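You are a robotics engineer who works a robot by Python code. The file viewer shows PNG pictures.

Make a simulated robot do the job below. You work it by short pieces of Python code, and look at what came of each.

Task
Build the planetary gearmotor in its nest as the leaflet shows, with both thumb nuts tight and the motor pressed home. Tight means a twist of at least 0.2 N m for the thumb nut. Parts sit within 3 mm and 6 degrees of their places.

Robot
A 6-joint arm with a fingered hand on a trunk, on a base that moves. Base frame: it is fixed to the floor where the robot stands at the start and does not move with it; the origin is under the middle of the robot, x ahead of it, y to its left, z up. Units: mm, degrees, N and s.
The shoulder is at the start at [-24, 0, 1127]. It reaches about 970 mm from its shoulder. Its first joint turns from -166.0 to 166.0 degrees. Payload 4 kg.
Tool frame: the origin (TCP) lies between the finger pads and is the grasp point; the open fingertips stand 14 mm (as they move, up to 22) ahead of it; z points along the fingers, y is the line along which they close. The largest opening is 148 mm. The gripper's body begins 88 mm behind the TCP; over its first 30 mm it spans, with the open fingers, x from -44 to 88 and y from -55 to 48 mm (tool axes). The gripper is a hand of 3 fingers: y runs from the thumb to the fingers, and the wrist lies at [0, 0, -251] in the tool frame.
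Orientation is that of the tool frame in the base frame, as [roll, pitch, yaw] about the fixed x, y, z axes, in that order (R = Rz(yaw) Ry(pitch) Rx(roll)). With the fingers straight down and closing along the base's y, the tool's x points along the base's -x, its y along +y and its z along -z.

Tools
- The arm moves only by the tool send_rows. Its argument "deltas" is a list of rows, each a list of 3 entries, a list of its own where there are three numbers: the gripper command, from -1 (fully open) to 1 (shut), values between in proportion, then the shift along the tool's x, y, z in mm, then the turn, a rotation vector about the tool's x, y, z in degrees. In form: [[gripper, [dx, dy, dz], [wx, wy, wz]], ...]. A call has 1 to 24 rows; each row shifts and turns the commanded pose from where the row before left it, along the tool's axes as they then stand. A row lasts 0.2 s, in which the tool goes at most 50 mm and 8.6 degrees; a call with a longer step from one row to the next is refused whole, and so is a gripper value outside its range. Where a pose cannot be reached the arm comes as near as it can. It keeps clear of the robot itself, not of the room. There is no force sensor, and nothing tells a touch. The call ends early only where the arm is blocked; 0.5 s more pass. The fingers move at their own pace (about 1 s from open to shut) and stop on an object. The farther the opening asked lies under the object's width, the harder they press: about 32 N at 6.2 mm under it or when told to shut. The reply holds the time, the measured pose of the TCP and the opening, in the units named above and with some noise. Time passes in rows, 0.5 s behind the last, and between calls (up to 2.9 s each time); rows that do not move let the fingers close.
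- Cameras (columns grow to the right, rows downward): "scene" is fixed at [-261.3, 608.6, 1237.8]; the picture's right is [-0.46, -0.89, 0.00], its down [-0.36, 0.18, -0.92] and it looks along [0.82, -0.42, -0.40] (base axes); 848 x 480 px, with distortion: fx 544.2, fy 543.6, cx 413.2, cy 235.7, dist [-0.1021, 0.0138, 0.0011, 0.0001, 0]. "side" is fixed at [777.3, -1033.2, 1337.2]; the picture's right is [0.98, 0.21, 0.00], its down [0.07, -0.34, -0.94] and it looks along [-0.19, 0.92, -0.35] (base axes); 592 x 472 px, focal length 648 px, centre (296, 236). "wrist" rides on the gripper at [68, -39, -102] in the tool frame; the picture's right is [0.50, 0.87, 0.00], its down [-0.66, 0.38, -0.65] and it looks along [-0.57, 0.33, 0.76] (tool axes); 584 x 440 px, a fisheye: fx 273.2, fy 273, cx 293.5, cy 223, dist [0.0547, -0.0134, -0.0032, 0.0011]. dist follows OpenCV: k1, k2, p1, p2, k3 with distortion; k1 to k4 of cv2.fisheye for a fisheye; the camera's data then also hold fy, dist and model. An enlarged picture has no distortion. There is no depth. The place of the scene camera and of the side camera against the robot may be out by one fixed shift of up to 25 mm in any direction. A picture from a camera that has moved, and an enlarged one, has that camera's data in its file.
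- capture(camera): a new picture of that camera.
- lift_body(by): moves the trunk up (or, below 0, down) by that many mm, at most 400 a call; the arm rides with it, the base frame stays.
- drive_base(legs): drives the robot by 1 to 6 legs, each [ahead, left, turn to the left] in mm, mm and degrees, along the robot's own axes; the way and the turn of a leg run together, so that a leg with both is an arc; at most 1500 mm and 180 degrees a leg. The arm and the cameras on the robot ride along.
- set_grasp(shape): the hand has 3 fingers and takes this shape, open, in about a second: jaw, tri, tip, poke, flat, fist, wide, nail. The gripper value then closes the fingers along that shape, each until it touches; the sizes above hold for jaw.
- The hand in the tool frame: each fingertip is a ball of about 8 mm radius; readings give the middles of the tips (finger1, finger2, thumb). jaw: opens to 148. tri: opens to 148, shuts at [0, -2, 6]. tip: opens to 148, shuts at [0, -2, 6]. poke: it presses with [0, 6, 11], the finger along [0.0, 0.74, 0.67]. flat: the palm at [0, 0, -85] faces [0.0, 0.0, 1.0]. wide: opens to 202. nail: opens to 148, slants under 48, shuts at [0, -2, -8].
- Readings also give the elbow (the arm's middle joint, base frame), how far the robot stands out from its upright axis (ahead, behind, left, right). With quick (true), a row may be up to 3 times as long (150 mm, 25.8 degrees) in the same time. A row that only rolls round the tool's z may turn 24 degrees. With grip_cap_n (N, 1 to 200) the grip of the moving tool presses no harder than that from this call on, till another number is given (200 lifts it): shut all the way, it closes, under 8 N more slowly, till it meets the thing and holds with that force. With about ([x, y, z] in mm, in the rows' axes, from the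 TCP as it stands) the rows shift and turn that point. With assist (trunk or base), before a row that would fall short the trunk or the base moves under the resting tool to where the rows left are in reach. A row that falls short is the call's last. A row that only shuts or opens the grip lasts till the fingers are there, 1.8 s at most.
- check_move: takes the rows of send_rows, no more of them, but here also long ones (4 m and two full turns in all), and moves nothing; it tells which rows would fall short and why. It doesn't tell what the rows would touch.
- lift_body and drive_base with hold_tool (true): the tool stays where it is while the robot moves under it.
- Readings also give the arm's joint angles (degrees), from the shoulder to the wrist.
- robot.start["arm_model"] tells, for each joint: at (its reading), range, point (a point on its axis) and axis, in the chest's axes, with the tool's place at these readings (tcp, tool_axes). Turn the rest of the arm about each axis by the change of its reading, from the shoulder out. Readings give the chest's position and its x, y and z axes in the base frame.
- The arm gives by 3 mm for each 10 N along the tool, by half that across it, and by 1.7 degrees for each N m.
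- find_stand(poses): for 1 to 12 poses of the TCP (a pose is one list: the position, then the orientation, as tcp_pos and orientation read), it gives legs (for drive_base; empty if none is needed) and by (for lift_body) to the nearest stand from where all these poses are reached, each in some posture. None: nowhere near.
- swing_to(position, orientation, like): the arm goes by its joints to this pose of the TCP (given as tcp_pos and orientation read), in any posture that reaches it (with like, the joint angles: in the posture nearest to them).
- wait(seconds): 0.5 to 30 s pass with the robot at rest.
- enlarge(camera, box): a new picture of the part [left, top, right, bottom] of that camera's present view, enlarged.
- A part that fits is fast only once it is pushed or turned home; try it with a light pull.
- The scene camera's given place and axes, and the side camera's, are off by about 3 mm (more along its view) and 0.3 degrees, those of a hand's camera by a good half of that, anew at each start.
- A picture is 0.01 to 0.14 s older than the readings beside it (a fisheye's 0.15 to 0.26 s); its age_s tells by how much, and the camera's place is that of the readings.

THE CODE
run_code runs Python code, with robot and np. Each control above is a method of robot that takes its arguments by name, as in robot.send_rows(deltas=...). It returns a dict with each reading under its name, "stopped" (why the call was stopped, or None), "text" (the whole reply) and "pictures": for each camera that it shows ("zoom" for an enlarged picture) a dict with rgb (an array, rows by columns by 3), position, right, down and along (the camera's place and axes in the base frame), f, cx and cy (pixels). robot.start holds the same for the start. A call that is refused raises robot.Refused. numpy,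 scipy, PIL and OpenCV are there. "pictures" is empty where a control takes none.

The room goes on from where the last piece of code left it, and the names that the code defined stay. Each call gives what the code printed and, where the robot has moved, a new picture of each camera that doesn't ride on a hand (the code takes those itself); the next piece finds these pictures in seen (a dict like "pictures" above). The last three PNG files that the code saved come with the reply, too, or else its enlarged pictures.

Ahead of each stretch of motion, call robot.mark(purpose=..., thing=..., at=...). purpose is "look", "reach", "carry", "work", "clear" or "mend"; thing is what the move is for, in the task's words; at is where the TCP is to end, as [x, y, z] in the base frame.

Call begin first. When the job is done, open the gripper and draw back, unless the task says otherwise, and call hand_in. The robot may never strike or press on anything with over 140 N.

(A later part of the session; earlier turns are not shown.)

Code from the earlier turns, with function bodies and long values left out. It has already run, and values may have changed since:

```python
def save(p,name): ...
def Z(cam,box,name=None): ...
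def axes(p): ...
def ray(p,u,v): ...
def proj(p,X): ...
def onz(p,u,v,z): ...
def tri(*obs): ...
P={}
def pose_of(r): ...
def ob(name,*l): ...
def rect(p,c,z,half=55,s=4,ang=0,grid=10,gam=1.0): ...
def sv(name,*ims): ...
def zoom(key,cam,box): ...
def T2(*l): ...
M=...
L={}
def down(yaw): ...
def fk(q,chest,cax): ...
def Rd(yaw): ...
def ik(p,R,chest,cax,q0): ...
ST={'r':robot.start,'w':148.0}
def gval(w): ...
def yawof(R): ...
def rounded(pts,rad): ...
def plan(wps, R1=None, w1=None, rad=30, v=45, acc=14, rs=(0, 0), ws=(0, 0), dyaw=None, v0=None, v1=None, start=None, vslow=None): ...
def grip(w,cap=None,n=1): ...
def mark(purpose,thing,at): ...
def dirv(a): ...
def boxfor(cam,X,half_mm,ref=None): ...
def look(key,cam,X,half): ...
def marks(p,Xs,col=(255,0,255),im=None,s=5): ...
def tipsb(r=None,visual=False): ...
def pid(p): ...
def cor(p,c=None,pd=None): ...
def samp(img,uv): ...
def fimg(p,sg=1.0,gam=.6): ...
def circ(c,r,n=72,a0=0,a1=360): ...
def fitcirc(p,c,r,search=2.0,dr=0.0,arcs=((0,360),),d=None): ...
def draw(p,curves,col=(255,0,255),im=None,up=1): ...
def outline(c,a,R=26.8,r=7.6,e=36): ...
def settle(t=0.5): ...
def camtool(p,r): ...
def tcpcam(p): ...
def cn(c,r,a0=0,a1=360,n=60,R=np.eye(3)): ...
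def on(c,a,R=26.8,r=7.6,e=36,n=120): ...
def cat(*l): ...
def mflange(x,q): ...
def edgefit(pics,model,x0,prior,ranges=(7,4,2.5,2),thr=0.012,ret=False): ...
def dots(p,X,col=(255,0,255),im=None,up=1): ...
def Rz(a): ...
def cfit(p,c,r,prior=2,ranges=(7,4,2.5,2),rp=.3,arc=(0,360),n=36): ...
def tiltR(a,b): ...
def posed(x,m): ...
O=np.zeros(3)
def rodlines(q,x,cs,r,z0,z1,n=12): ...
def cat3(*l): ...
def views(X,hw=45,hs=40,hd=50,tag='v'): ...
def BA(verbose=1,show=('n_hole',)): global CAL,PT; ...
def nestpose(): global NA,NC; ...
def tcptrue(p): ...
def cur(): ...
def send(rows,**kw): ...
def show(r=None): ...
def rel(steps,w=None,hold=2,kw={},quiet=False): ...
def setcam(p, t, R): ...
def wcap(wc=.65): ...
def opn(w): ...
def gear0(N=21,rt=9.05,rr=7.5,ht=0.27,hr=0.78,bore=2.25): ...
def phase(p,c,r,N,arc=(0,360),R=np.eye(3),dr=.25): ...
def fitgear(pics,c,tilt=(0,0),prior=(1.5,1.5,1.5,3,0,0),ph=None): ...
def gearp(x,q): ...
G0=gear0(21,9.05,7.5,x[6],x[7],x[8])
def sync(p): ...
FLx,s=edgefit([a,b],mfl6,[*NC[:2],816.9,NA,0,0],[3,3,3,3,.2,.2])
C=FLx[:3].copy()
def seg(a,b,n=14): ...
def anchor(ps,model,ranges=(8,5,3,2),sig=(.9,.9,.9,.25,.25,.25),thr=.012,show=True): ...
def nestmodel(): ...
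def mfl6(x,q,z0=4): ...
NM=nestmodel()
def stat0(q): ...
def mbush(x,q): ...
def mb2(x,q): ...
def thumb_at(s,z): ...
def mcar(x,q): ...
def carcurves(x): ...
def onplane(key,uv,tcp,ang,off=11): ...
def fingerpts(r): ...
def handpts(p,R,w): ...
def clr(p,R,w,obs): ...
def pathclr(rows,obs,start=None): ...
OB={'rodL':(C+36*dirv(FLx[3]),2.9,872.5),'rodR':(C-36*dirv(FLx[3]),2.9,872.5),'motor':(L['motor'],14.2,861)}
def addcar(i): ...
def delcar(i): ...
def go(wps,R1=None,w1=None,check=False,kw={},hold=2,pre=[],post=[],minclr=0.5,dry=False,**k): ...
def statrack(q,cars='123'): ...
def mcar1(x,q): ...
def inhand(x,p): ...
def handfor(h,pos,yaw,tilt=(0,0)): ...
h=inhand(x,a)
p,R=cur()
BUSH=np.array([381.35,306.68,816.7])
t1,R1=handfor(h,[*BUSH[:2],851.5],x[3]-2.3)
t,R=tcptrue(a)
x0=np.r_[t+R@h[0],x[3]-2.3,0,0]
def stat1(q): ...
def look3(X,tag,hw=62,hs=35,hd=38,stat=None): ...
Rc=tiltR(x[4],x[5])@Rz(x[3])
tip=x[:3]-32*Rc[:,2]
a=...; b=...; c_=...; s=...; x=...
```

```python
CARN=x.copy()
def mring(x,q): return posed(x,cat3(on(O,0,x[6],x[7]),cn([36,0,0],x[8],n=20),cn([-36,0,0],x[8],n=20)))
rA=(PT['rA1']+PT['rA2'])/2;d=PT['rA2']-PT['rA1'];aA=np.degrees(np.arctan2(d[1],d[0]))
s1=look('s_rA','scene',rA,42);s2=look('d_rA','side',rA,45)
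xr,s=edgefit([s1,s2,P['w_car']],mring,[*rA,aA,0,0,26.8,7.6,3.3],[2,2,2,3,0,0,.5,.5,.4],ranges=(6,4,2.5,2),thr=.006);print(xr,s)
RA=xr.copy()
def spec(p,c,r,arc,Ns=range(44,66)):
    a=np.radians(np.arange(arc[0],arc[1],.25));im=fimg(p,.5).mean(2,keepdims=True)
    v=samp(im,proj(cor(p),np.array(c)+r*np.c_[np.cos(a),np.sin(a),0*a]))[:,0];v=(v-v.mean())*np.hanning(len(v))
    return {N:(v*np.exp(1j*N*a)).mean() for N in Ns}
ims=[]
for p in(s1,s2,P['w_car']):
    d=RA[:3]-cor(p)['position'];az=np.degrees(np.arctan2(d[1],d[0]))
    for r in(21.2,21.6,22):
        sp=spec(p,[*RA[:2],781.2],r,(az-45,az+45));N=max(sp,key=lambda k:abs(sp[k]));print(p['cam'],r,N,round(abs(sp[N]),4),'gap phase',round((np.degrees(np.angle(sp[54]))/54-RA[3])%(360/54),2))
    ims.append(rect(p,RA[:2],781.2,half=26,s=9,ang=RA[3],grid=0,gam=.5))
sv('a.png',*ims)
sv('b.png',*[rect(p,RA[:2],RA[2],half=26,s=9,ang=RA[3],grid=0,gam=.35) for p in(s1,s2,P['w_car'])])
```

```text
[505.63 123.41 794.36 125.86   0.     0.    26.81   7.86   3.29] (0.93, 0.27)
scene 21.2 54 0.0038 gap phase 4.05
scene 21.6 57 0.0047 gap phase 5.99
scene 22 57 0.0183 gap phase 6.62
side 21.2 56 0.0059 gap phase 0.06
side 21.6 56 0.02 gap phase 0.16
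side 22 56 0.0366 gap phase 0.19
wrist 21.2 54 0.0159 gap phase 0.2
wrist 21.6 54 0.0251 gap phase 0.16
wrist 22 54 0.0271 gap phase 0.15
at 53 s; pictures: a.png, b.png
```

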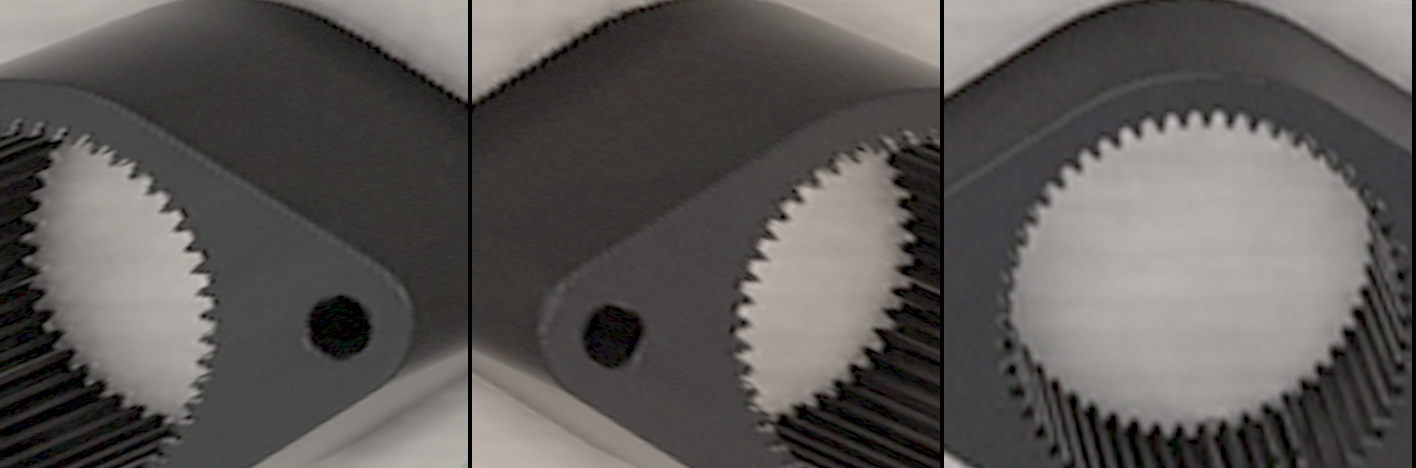

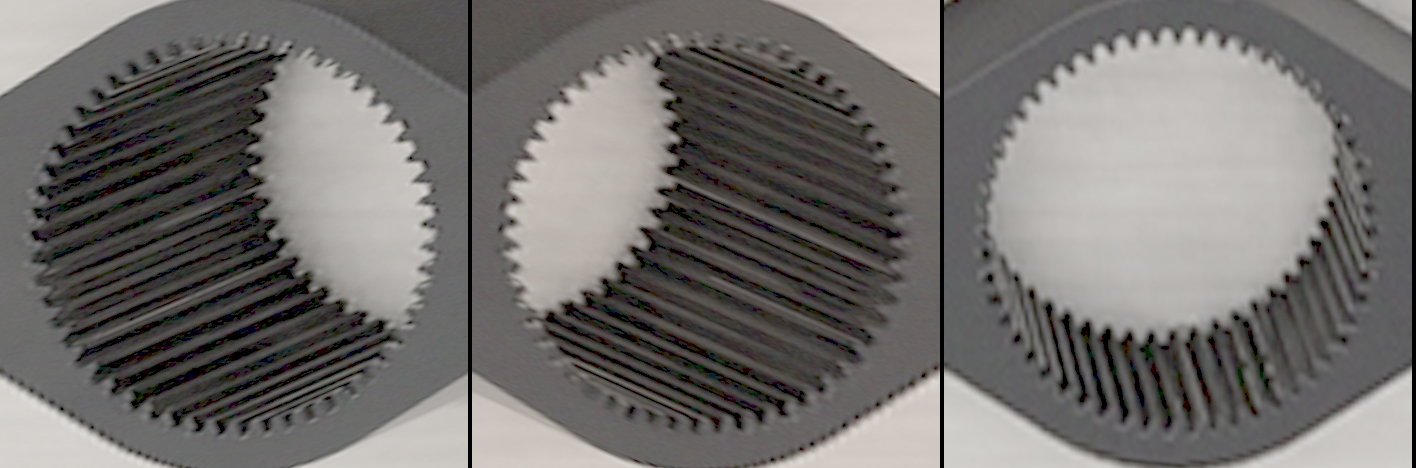

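```python
GE={}
a=zoom('sc_t3','scene',[225,340,367,420]);b=zoom('sd_t3','side',[190,185,289,264])
for k in ['Y1','Y2','G1','G2','G3','W1','W2','W3']:
    c0=PT[k].copy();c0[2]=800.1 if k in('G1','W1') else 796.2
    x,s=fitgear(a,c0,prior=(1.5,1.5,0,3,0,0));GE[k]=x;print(k,x,s)
p=P['wb_Y3'];c0,e=T2(*M['Y3'],('wb_Y3',280,203));print(c0,e)
best=None
for az in (100,115,130):
  for ti in (14,20):
    x,s=fitgear([a,p],c0,tilt=ti*dirv(az+90)[:2],prior=(1,1,1,3,6,6))
    x,s=edgefit([a,p],lambda x,q:posed(x,G0),x,(1,1,1,3,6,6),ranges=(5,3,2))
    if best is None or s[0]>best[1][0]: best=(x,s)
x,s=best;GE['Y3']=x;n=tiltR(x[4],x[5])[:,2];print('Y3',x,s,np.degrees(np.arctan2(n[1],n[0])),np.degrees(np.arccos(n[2])))
PEG={k:T2(*M[k])[0] for k in M if k[0]=='p'};print(PEG)
p=P['wb_Y1'];x=GE['Y1'];xw,s=fitgear(p,x[:3],prior=(1,1,0,3,0,0))
def gearpoly(x,dz=0):
    R=tiltR(x[4],x[5])@Rz(x[3]);pts=[Rz(360*k/21)@np.array(v) for k in range(22) for v in([7.5,-.78,dz],[9.05,-.41,dz],[9.05,.41,dz],[7.5,.78,dz])];return x[:3]+np.array(pts)@R.T
p2=P['wb_G2'];xw2,s=fitgear(p2,GE['G2'][:3],prior=(1,1,0,3,0,0))
sv('a.png',draw(p2,[gearpoly(xw2,-9)],(255,0,255)),draw(P['wb_Y3'],[gearpoly(GE['Y3']),gearpoly(GE['Y3'],-9)]))
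x,s=cfit([P['wb_Y1'],a],[*PEG['pY1'][:2],790.8],5.5,ranges=(6,4,2));print('peg',x,s)
```

```text
Y1 [340.21 470.09 796.2   14.62   0.     0.  ] (0.99, 0.13)
Y2 [291.69 403.19 796.2   14.72   0.     0.  ] (1.0, 0.12)
G1 [314.24 430.24 800.1   14.74   0.     0.  ] (1.0, 0.13)
G2 [304.21 466.23 796.2   14.63   0.     0.  ] (1.0, 0.12)
G3 [262.71 522.54 796.2    2.6    0.     0.  ] (1.0, 0.04)
W1 [286.55 545.36 800.1   13.93   0.     0.  ] (1.0, 0.06)
W2 [255.65 436.77 796.2   14.76   0.     0.  ] (1.0, 0.08)
W3 [224.45 482.97 796.2    3.36   0.     0.  ] (1.0, 0.02)
[313.41 513.39 797.36] [0.1  0.1  0.13]
Y3 [313.34 513.46 797.62  14.26 -14.37  -9.68] (1.0, 0.24) 123.98278522111086 17.32603303252151
{'pY1': array([351.79, 456.87, 794.25]), 'pY2': array([277.48, 402.79, 794.53]), 'pY3': array([319.17, 501.33, 794.47]), 'pG2': array([282.35, 474.11, 794.34]), 'pG3': array([249.74, 518.53, 794.62]), 'pW2': array([244.88, 447.32, 794.88]), 'pW3': array([212.72, 491.42, 794.6 ])}
peg [351.41 457.27 790.93   4.97] (0.89, 0.19)
at 53 s; pictures: a.png
```

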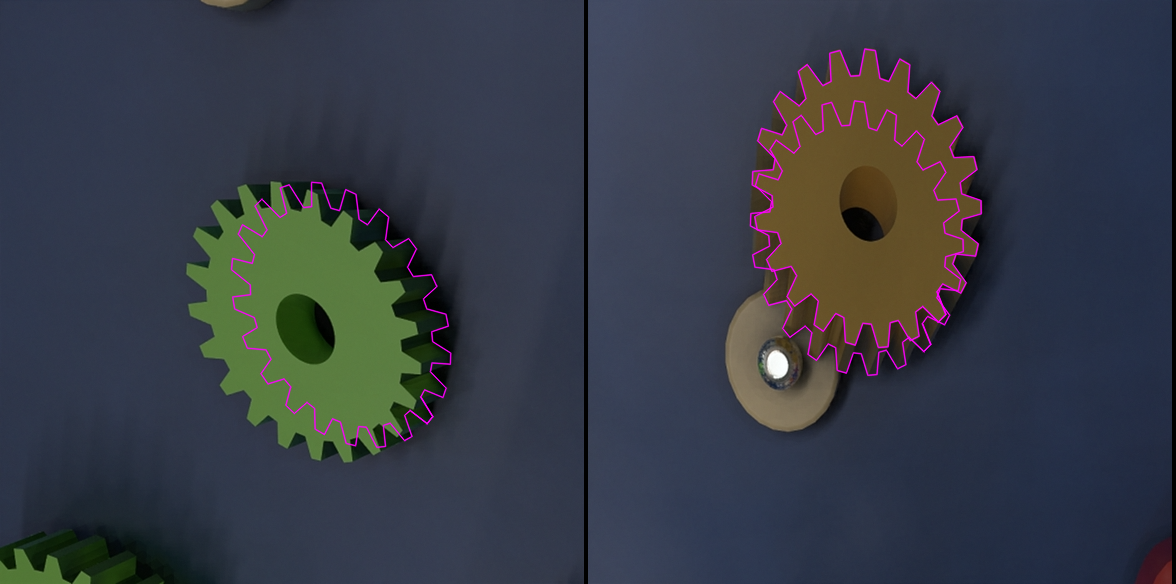

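```python
sync(P['wc7']);p,R=cur();g=GE['Y1'][:3]
mark('reach','brass planet gear 1',np.r_[g[:2],792])
mid=np.r_[p[:2]+(g[:2]-p[:2])*.45,895]
go([p+[0,0,66],mid],Rd(135),48,rad=20,rs=(62,0),hold=0)
r=robot.set_grasp(shape='nail');ST['r']=r;ST['w']=148;show()
go([np.r_[g[:2],870],np.r_[g[:2],822]],Rd(146),29,rad=40,ws=(0,45),minclr=-99,hold=3)
a,b,c_=views(g+[0,0,18],55,42,50,'y1')
t=tipsb();sv('a.png',draw(a,[gearpoly(GE['Y1'])]),ST['wv']['rgb']);sv('b.png',marks(b,t),marks(c_,t))
```

```text
clearance {'rodL': 4.1, 'rodR': 7.5}
7 rows; t 54.9 cmd [362.83 380.25 895.  ] 135.0 read-cmd [ 0.17 -0.05  0.4 ] [0.35 0.64 0.1 ] w 48.5 tips [[27.0, 16.5, 5.7], [-27.9, 15.9, 6.4], [0.1, -31.8, 6.3]] q7 21.6
t 55.8 cmd [362.83 380.25 895.  ] 135.0 read-cmd [ 0.57 -0.15  0.5 ] [0.49 0.64 0.1 ] w 139.1 tips [[69.5, 41.5, 5.6], [-69.8, 41.1, 6.0], [0.1, -81.1, 6.7]] q7 21.5
clearance {}
10 rows; t 58.3 cmd [340.21 470.1  822.  ] 146.0 read-cmd [-0.41  0.6   1.9 ] [0.47 0.53 0.4 ] w 30.5 tips [[20.3, 11.0, -7.7], [-19.9, 10.7, -7.7], [-0.3, -24.1, -8.4]] q7 16.7
at 58 s; pictures: scene, side, a.png, b.png
```

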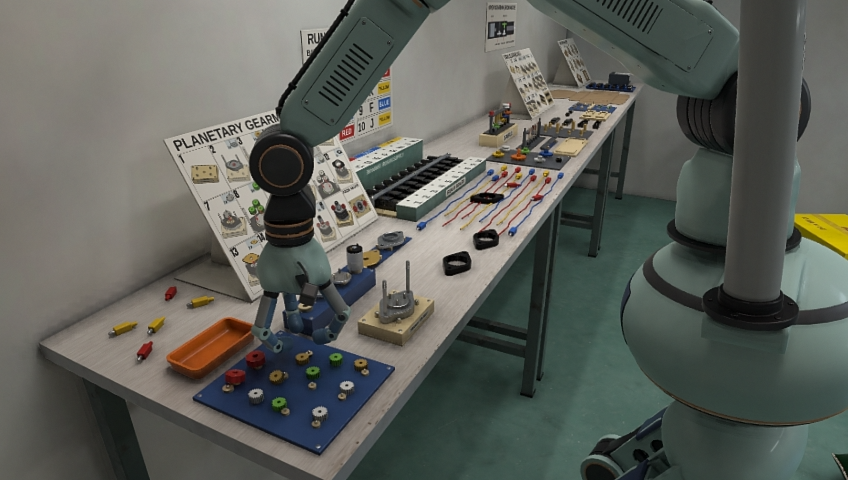

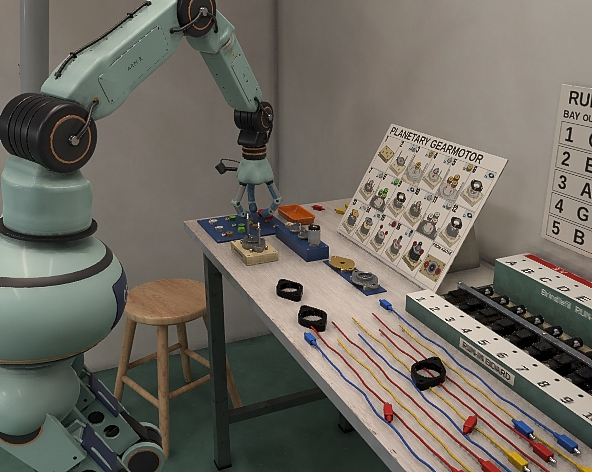

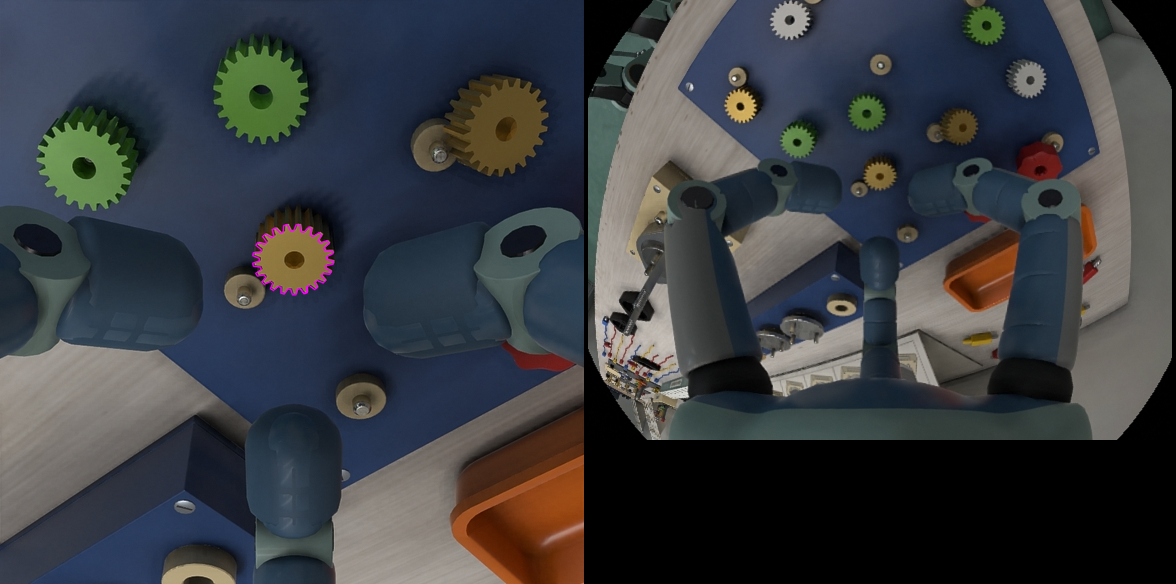

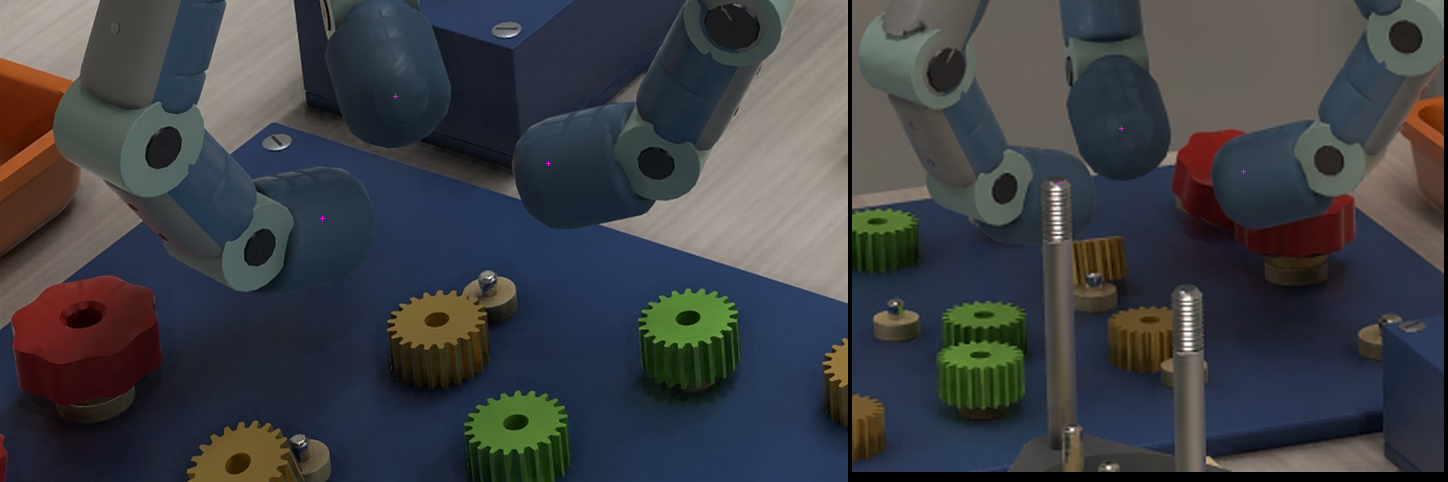

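```python
t=tipsb()
a=look('tmp','scene',t[2]+[0,0,-2],17);b=look('tmp2','side',t[1]+[0,0,-2],20)
sv('a.png',marks(a,t),marks(b,t))
def stattray(q,keys=None):
    l=[cn(PT[k]-[0,0,.1],2.9,n=24) for k in('rk3','trB')]
    for k in (keys or GE): l.append(posed(GE[k],G0))
    return cat3(*l)
anchor(P['wy1'],stattray,ranges=(4,2.5,2,1.5));tt=tcptrue(P['wy1'])[0]
print([onplane('sy1',u,tt,116) for u in [(163,147),(259,247)]],[onplane('sy1',u,tt,236) for u in [(730,25),(655,163)]],[onplane('dy1',u,tt,356) for u in [(1405-852,35),(1329-852,160)]])
print(ST['r']['text'])
```

```text
anchor: n 469 in 1.0 true-cmd [ 0.63 -0.85  1.51] [0.56 0.65 0.29]
[array([62.22, 47.04]), array([45.87, 18.2 ])] [array([61.76, 46.62]), array([46.54, 17.11])] [array([61.86, 45.04]), array([44.72, 16.09])]
time: 58.3
tcp_pos: [339.8, 470.7, 823.9]
orientation: [179.9, -0.7, 146.4]
width: 30.5
shape: nail
fingertips: [[20.3, 11.0, -7.7], [-19.9, 10.7, -7.7], [-0.3, -24.1, -8.4]]
joint angles: [-42.7, 47.6, 0.0, 88.4, -7.0, 38.4, 16.7]
elbow: [267.7, 232.7, 1320.1]
joints allow a turn about the tool's z of: [150.0, -190.0]
trunk travel left (down, up): [-276.0, 41.0]
robot x, y, heading: [149.1, -47.4, 25.1]
stands out: [459.0, 277.0, 464.0, 260.0]
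chest position: [102.9, -70.4, 1131.0]
chest axes: [[0.8981, 0.4199, -0.1309], [-0.4236, 0.9059, 0.0], [0.1186, 0.0554, 0.9914]]
at 58 s; pictures: a.png
```

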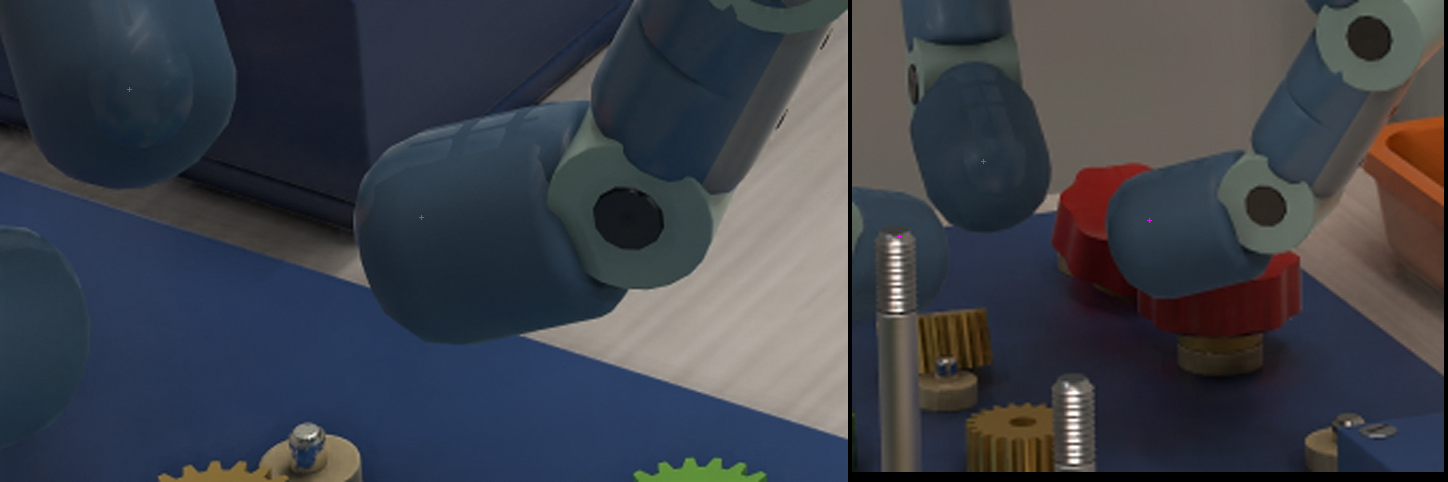

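```python
fingerpts_jaw=fingerpts
def fingerpts(r):
    if ST['r']['shape']!='nail' or r>40: return fingerpts_jaw(r)
    K=np.array([(r+2,6.8),(r+22.5,16.5),(62+(r-23)*.6,46),(37,88)]);out=[]
    for i,(ra,rb) in enumerate([(9.7,11),(11,11.5),(11.5,12)]):
        for t in np.linspace(0,1,7): out.append([*(K[i]+(K[i+1]-K[i])*t),ra+(rb-ra)*t])
    return np.array(out)
for k,x in GE.items(): OB[k]=(x[:3],9.1,x[2]+(2.8 if k=='Y3' else 0))
for k,x in PEG.items(): OB[k]=(x,2,794.7);OB[k+'b']=(x,5.1,791)
OB['nutA']=(L['nutA'],13.5,806.5);OB['nutB']=(L['nutB'],14,809)
del OB['Y1']
sync(P['wy1']);g=GE['Y1'][:3];tg=np.r_[g[:2],794.2]
mark('reach','brass planet gear 1',tg)
go([tg+[0,0,14],tg],Rd(176.4),29,v=12,acc=6,rad=6,rs=(0,8),hold=1)
a,b,c_=views(g,45,30,35,'y2');anchor(a,stattray,ranges=(5,3,2,1.5))
grip(0,cap=5)
a2,b2,c2=views(g,45,30,35,'y3');anchor(a2,lambda q:stattray(q,['G1','G2','Y3']),ranges=(5,3,2,1.5))
t=tipsb();sv('a.png',draw(a2,[gearpoly(GE['Y1'])]),marks(b2,t))
```

```text
clearance {'G1': 5.9, 'G2': 5.5, 'Y3': 4.8, 'pY1': 6.2, 'pY1b': 5.5, 'pY3': 6.0, 'pY3b': 6.3}
7 rows; t 59.8 cmd [340.21 470.09 794.2 ] 176.4 read-cmd [-0.71  1.81  0.6 ] [-0.01 -0.1  -0.1 ] w 29.9 tips [[19.0, 11.5, -7.5], [-19.9, 10.7, -7.7], [-0.2, -23.1, -7.5]] q7 -11.4
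anchor: n 134 in 0.72 true-cmd [-0.38  0.73  0.77] [ 0.33 -0.    0.61]
t 61.5 cmd [340.21 470.09 794.2 ] 176.4 read-cmd [-0.71  1.81  0.6 ] [-0.01 -0.1  -0.2 ] w 1.1 tips [[5.7, 2.8, -7.8], [-7.9, 4.2, -8.2], [0.4, -9.3, -7.9]] q7 -11.3
anchor: n 223 in 1.0 true-cmd [-0.02  0.7   0.25] [-0.03  0.04 -0.12]
at 62 s; pictures: scene, side, a.png
```

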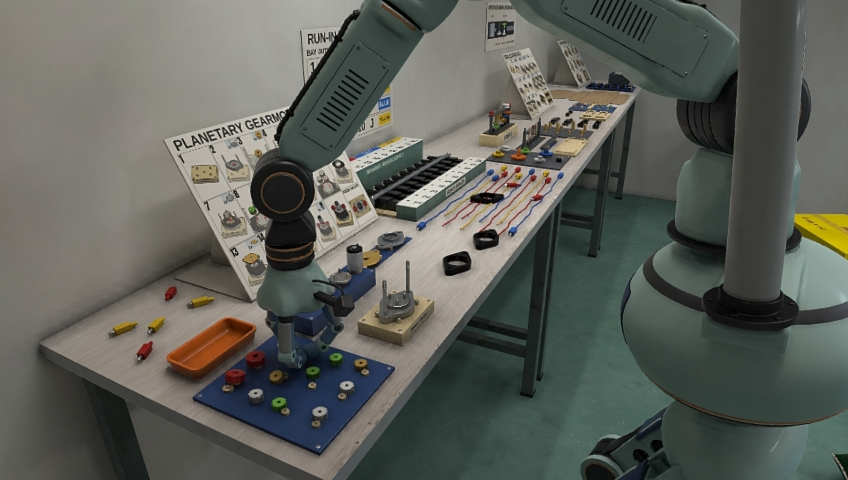

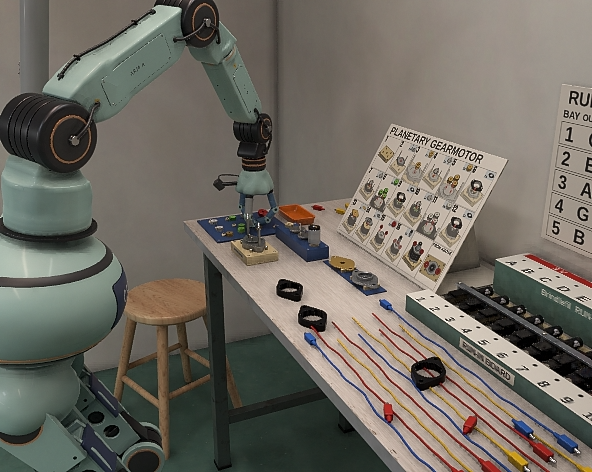

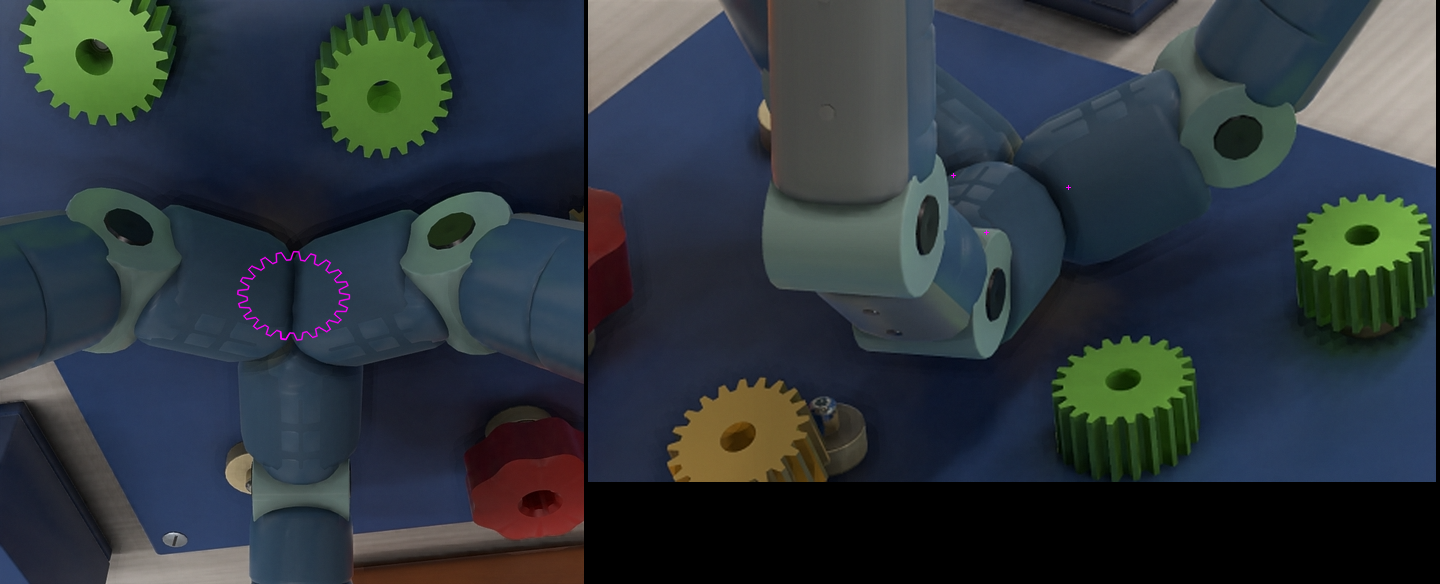

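```python
c2=look('tmp','side',g+[0,0,4],26);b=P['sy2']
sv('a.png',draw(c2,[gearpoly(GE['Y1']),gearpoly(GE['Y1'],-9)]),P['wy2']['rgb'])
print(ST['r']['text'])
```

```text
time: 61.5
tcp_pos: [339.5, 471.9, 794.8]
orientation: [180.0, 0.1, 176.2]
width: 1.1
shape: nail
fingertips: [[5.7, 2.8, -7.8], [-7.9, 4.2, -8.2], [0.4, -9.3, -7.9]]
joint angles: [-43.0, 51.2, 0.0, 87.0, -8.8, 36.6, -11.3]
elbow: [273.3, 246.5, 1300.6]
joints allow a turn about the tool's z of: [180.0, -160.0]
trunk travel left (down, up): [-276.0, 41.0]
robot x, y, heading: [149.1, -47.4, 25.1]
stands out: [453.0, 277.0, 452.0, 260.0]
chest position: [102.9, -70.5, 1131.0]
chest axes: [[0.8981, 0.4199, -0.1308], [-0.4236, 0.9059, 0.0001], [0.1185, 0.0554, 0.9914]]
at 62 s; pictures: a.png
```

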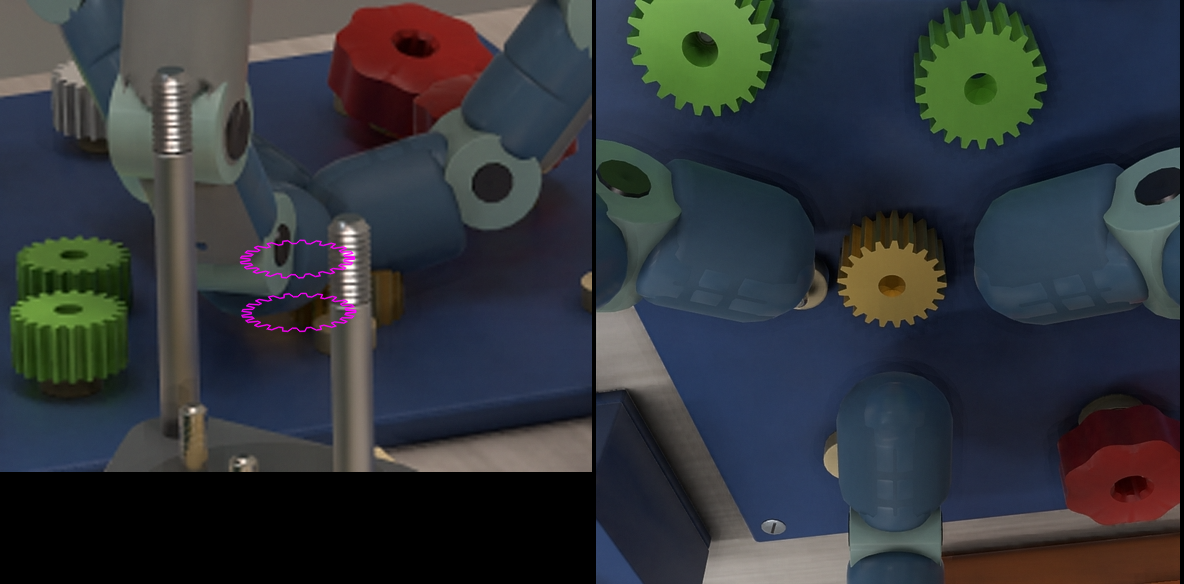

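```python
mark('mend','brass planet gear 1',tg)
d=8*dirv(26)
rel([(0,0,0,0,34),(d[0]*.5,d[1]*.5,0),(d[0]*.5,d[1]*.5,0)],hold=2)
a,b,c_=views(g,50,30,35,'y4');anchor(a,lambda q:stattray(q,['G1','G2','Y3']),ranges=(6,3,2,1.5))
sv('a.png',a['rgb'],c_['rgb'])
```

```text
t 63.3 cmd [347.4 473.6 794.2] 176.4 read-cmd [ 0.1  1.4 -0.5] [-0.01 -0.1  -0.2 ] w 34.7 tips [[21.1, 13.3, -7.7], [-21.7, 13.1, -7.7], [0.1, -25.7, -8.9]] q7 -12.1
anchor: n 272 in 0.98 true-cmd [-0.62  0.77  0.  ] [ 0.01  0.12 -0.13]
at 63 s; pictures: scene, side, a.png
```

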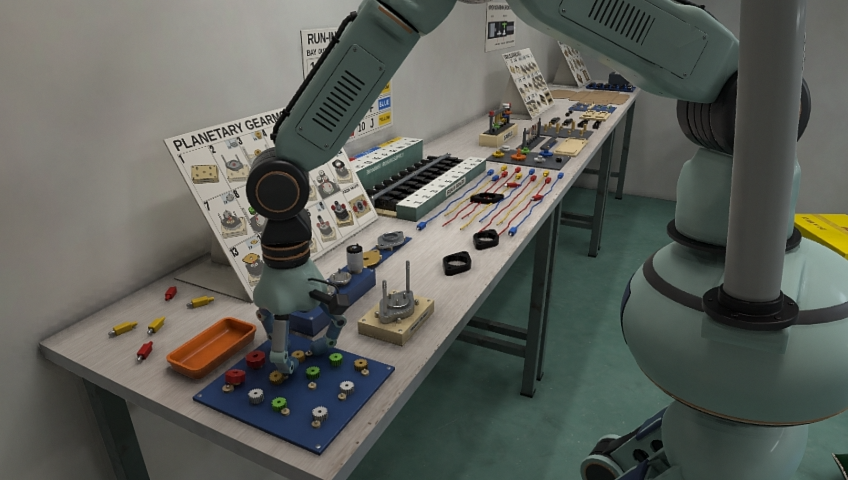

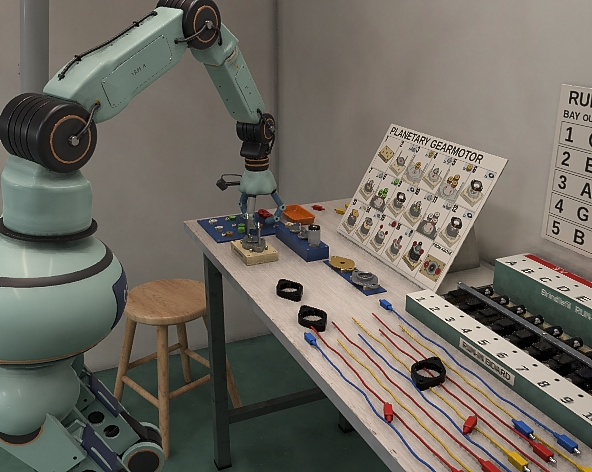

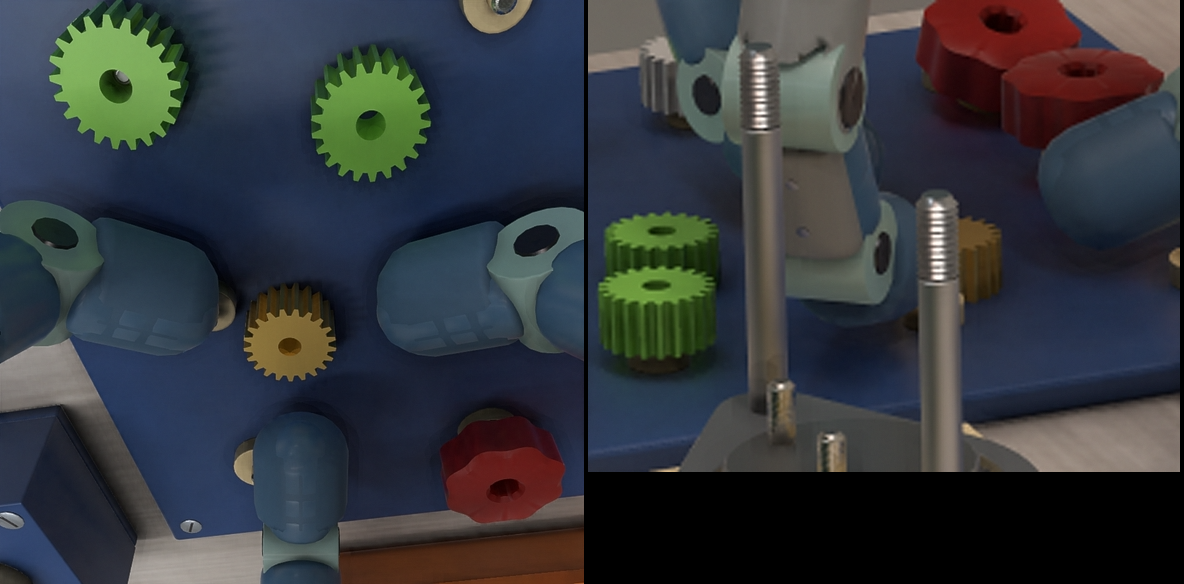

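```python
a=P['wy4'];x,s=fitgear(a,onz(cor(a),290,346,796.2),prior=(1.5,1.5,0,3,0,0));print(x,s);GE['Y1']=x
OB['pBush']=(PT['bush'],4,795);OB['pBushb']=(PT['bush'],7.5,791)
fingerpts=fingerpts_jaw
PIT=360/21
def pinpos(car,k): return car[:3]+13.2*dirv(car[3]+120*k)
def wantphase(car,k,A=None):
    A=FLx[3] if A is None else A;al=car[3]+120*k;return (A-33/21*(al-A))%PIT
def stage_obs(car,k,filled):
    o={n:OB[n] for n in('rodL','rodR')}
    for j in range(3):
        if j!=k: o['n%d'%j]=(pinpos(car,j),9.05,car[2]+9.05) if j in filled else (pinpos(car,j),1.7,car[2]+9.3)
    return o
def place_table(car,k,filled,step=2):
    out=[];o=stage_obs(car,k,filled);nb={n:v for n,v in o.items() if n[0]=='n'};rods={n:v for n,v in o.items() if n[0]=='r'}
    for psi in np.arange(40,280,step):
        R=Rd(psi);t=pinpos(car,k)+[0,0,8.3+5.5]
        rc=min(min(clr(t+[0,0,dz],R,w,rods).values()) for dz in(5,25) for w in(17,28))
        if rc<1.0: continue
        for dz in np.arange(0,10,.25):
            if min(clr(t+[0,0,dz],R,17,nb).values())>-1.7: break
        out.append((psi,round(rc,1),9.3-dz))
    return np.array(out)
def pick_table(g,name,step=3,w=29,dz=0):
    o={n:v for n,v in OB.items() if n!=name};out=[]
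    for psi in np.arange(30,290,step):
        c=clr(g[:3]+[0,0,-.7+5.5+dz],Rd(psi),w,o);out.append((psi,min(c.values())))
    return np.array(out)
def runs(T,f):
    s='';prev=None
    for r in T:
        s+=(' | ' if prev is not None and r[0]-prev>3.1 else ' ')+f(r);prev=r[0]
    return s
for k,fl in[(0,[]),(1,[0]),(2,[0,1]),(2,[0]),(1,[0,2]),(0,[1,2])]:
    T=place_table(CARN,k,fl,3);print(k,fl,runs(T[(T[:,0]>70)&(T[:,0]<195)],lambda r:'%d:%.0f/%.1f'%tuple(r)))
for n in['Y1','Y2','Y3']:
    T=pick_table(GE[n],n,6);print(n,runs(T[(T[:,0]>70)&(T[:,0]<195)],lambda r:'%d:%.1f'%tuple(r)).replace(' |',''))
```

```text
[348.63 473.62 796.2    9.19   0.     0.  ] (1.0, 0.12)
0 []  100:1/2.6 103:3/3.1 106:5/3.6 109:7/4.3 112:8/5.6 115:10/7.1 118:12/9.3 121:13/9.3 124:15/9.3 127:16/9.3 130:14/9.1 133:12/6.8 136:11/5.6 139:9/4.3 142:7/3.6 145:6/3.1 148:4/2.6 151:2/2.6
1 [0]  73:8/3.3 76:8/4.3 79:6/4.3 82:4/3.6 85:1/3.1 | 175:2/1.1 178:3/1.1 181:4/1.3 184:5/1.6 187:6/2.1 190:7/2.6 193:8/3.3
2 [0, 1]  73:4/1.1 76:3/1.1 79:2/1.1 | 166:1/1.1 169:4/1.1 172:6/1.1 175:8/1.1 178:9/1.1 181:8/1.3 184:7/1.6 187:6/1.3 190:5/1.1 193:4/1.1
2 [0]  73:4/1.1 76:3/1.1 79:2/1.1 | 166:1/3.6 169:4/4.3 172:6/4.3 175:8/3.3 178:9/2.6 181:8/2.1 184:7/1.6 187:6/1.3 190:5/1.1 193:4/1.1
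1 [0, 2]  73:8/1.1 76:8/1.1 79:6/1.1 82:4/1.1 85:1/1.1 | 175:2/1.1 178:3/1.1 181:4/1.3 184:5/1.6 187:6/1.3 190:7/1.1 193:8/1.1
0 [1, 2]  100:1/1.1 103:3/1.1 106:5/1.1 109:7/1.1 112:8/1.1 115:10/1.1 118:12/1.1 121:13/1.3 124:15/1.6 127:16/1.3 130:14/1.1 133:12/1.1 136:11/1.1 139:9/1.1 142:7/1.1 145:6/1.1 148:4/1.1 151:2/1.1
Y1  72:-5.7 78:-5.2 84:-4.2 90:-3.5 96:-2.4 102:-1.3 108:-2.2 114:-2.3 120:-1.4 126:0.3 132:2.7 138:4.4 144:3.0 150:1.4 156:-0.2 162:-1.7 168:-2.9 174:-3.8 180:-4.6 186:-5.5 192:-5.7
Y2  72:-8.7 78:-8.7 84:-8.7 90:-8.6 96:-7.1 102:-4.7 108:-2.7 114:-1.9 120:-0.9 126:0.3 132:1.5 138:2.9 144:4.3 150:5.3 156:3.9 162:2.9 168:0.0 174:-2.8 180:-5.4 186:-7.7 192:-8.7
Y3  72:-3.2 78:-3.6 84:-5.3 90:-6.3 96:-6.5 102:-5.8 108:-4.4 114:-2.2 120:0.8 126:2.4 132:2.7 138:0.2 144:-1.9 150:-3.6 156:-5.9 162:-7.5 168:-8.2 174:-8.2 180:-7.3 186:-5.5 192:-3.2
at 63 s; pictures: none, as the robot has not moved
```

```python
sync(P['wy4']);p,R=cur();g=GE['Y1'][:3];tg=g+[0,0,-1.0+5.5]
mark('mend','brass planet gear 1',tg)
fingerpts_keep=OB.copy()
go([np.r_[g[:2],836]],Rd(137),34,rs=(10,0),hold=0,minclr=-99)
r=robot.set_grasp(shape='jaw');ST['r']=r;ST['w']=148
send(opn(29))
go([tg+[0,0,9]],Rd(137),29,v=14,acc=6,hold=2)
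a,b,c_=views(g,55,30,35,'y5');anchor(a,stattray,ranges=(5,3,2,1.5))
sv('a.png',draw(a,[gearpoly(GE['Y1'])]),marks(b,tipsb()))
```

```text
clearance {'G1': 11.9, 'G2': 11.4, 'Y3': 0.3, 'pY1': -1.4, 'pY1b': -4.4, 'pY3': -1.5, 'pY3b': -1.9, 'pBush': 0.4, 'pBushb': -0.2}
7 rows; t 65.1 cmd [348.63 473.62 836.  ] 137.0 read-cmd [-0.33  0.48 -0.4 ] [ 0.29 -0.27 -0.1 ] w 34.7 tips [[21.1, 13.3, -7.7], [-21.7, 13.1, -7.7], [0.1, -25.7, -8.9]] q7 26.9
clearance {'G1': 10.6, 'pY1': 9.8, 'pY1b': 9.7, 'nutA': 9.5}
6 rows; t 70.1 cmd [348.63 473.62 809.7 ] 137.0 read-cmd [-0.63 -0.32 -0.5 ] [-0.06 -0.21  0.1 ] w 28.9 tips [[19.3, 10.9, 6.5], [-18.5, 11.4, 6.4], [0.0, -22.9, 6.7]] q7 26.9
anchor: n 439 in 1.0 true-cmd [ 0.05 -0.77 -0.84] [ 0.15 -0.22  0.1 ]
at 70 s; pictures: scene, side, a.png
```

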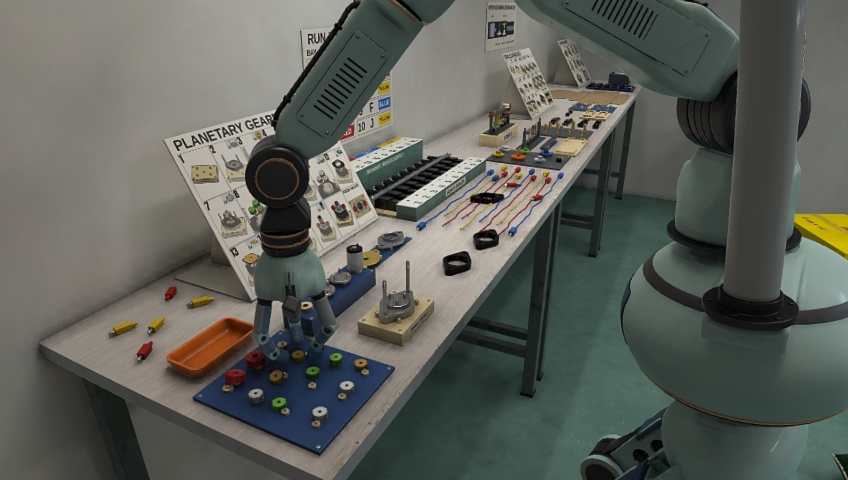

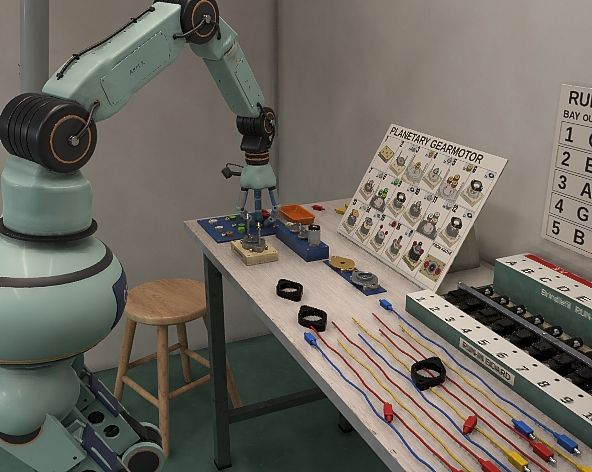

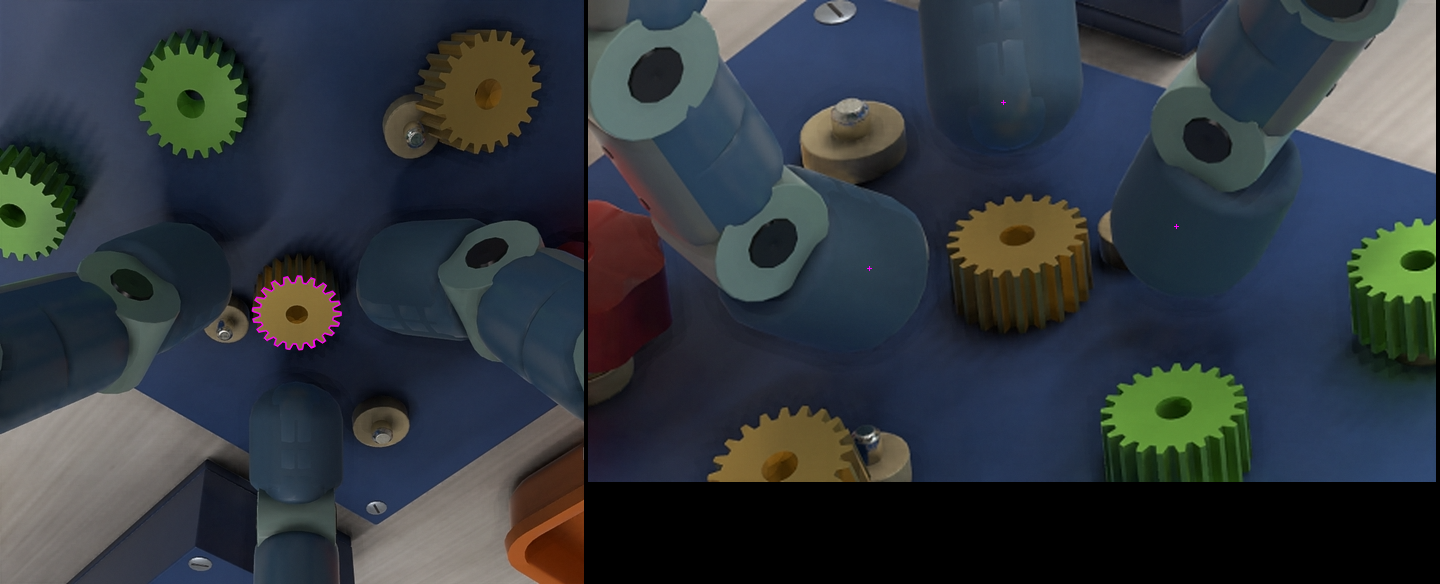

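```python
sync(P['wy5']);p,R=cur();tg=np.r_[g[:2],801.0];d=tg-p
rel([(d[0],d[1],d[2]*.45),(0,0,d[2]*.4),(0,0,d[2]*.15)],hold=0)
grip(0,cap=4)
a,b,c_=views(g,55,30,35,'y6');anchor(a,lambda q:stattray(q,['G1','G2','Y3']),ranges=(6,3,2,1.5))
x,s=fitgear(a,g,prior=(1.5,1.5,1.5,3,3,3));print(x,s)
sv('a.png',draw(a,[gearpoly(x)]),marks(b,tipsb()))
```

```text
t 70.9 cmd [348.63 473.62 801.  ] 137.1 read-cmd [-0.23  1.48  1.1 ] [-0.14 -0.06  0.  ] w 28.9 tips [[19.3, 10.9, 6.5], [-18.5, 11.4, 6.4], [0.0, -22.9, 6.7]] q7 27.0
t 72.3 cmd [348.63 473.62 801.  ] 137.1 read-cmd [-0.23  1.28  0.9 ] [-0.08  0.01  0.  ] w 11.1 tips [[12.6, 7.0, 6.5], [-11.3, 6.3, 6.5], [0.3, -11.7, 5.9]] q7 27.0
anchor: n 323 in 1.0 true-cmd [-0.12  0.97  0.85] [ 0.14 -0.05  0.01]
[349.46 475.44 795.17   1.74   0.16  -0.54] (0.56, 0.33)
at 72 s; pictures: scene, side, a.png
```

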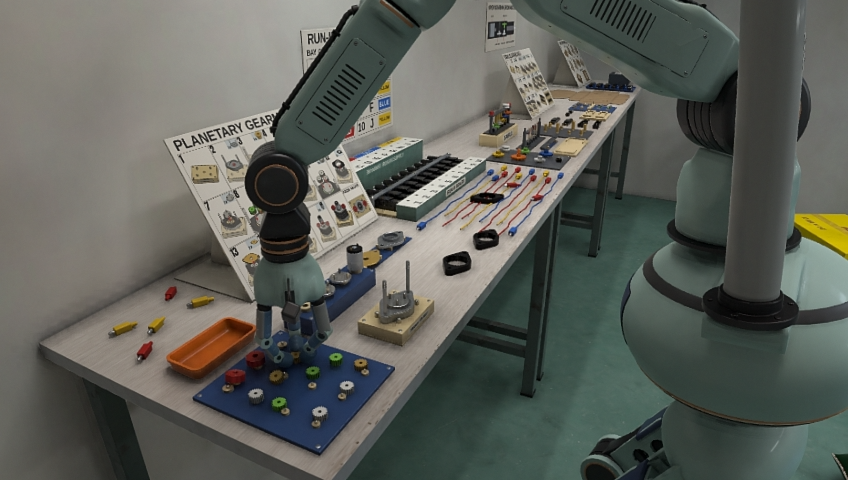

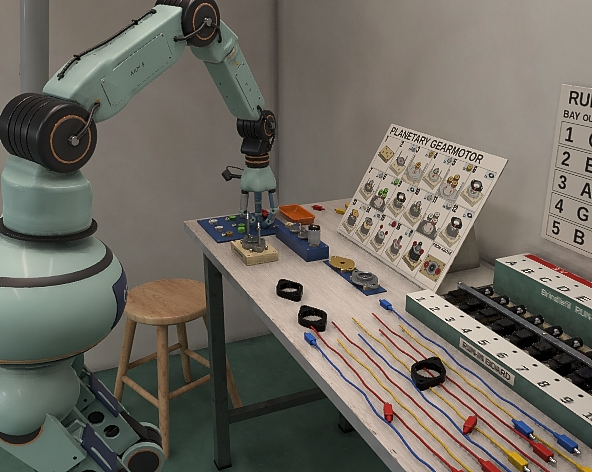

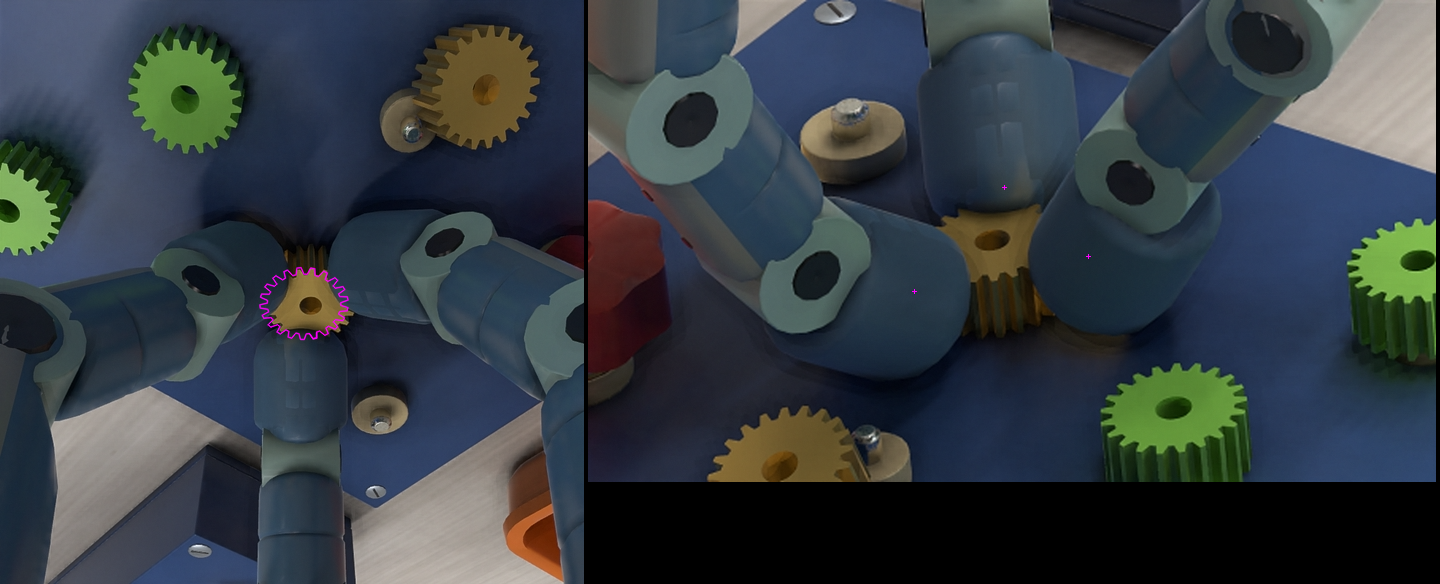

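```python
az=look('wy6z','wrist',g,14);bz=look('sy6z','scene',g,14)
c0,e=T2(('wy6',311,306),('sy6',992-588,240));print(c0,e,tcptrue(a)[0])
def visible(q,X,t,R,w=None,rad=9.3):
    # points not hidden by the fingertips
    ft=np.array(ST['r']['fingertips']);ok=np.ones(len(X),bool);o=q['position'];D=o-X;D/=np.linalg.norm(D,axis=1,keepdims=True)
    for f in ft:
        u=np.r_[f[:2]/np.linalg.norm(f[:2]),0]
        for k in(1.5,6,11,16):
            c=t+R@(f+k*(.75*u-[0,0,.66]));s=np.maximum(((c-X)*D).sum(1),0);ok&=np.linalg.norm(X+s[:,None]*D-c,axis=1)>rad
    return ok
def heldgear(pics,c0,t,R,prior=(1,1,1,3,4,4),tilt=(0,0),ph=None):
    best=None
    xb,s=edgefit(pics,lambda x,q:cn(x,2.27,n=30),c0,[1,1,1 if len(pics)>1 else 0],ranges=(8,4,2));
    for ph0 in ([ph] if ph is not None else np.arange(0,PIT,PIT/6)):
        x0=np.array([*xb,ph0,*tilt]);masks={}
        def mod(x,q):
            m=posed(x,G0);k=q['cam']
            if k not in masks: masks[k]=visible(q,posed(x0,G0)[0],t,R);masks[k][-24:]=True
            return tuple(v[masks[k]] for v in m)
        x,s=edgefit(pics,mod,x0,prior,ranges=(6,4,2.5,2))
        if best is None or s[0]>best[1][0]: best=(x,s)
    best[0][3]%=PIT;return best
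x,s=heldgear([az,bz],c0,*tcptrue(a));print(x,s)
sv('a.png',draw(az,[gearpoly(x)]),draw(bz,[gearpoly(x),gearpoly(x,-9)]))
```

```text
[349.63 476.81 795.83] [0.15 0.15] [348.51 474.59 801.85]
[349.42 476.88 795.98  11.81   0.21  -0.08] (0.96, 0.23)
at 72 s; pictures: a.png
```

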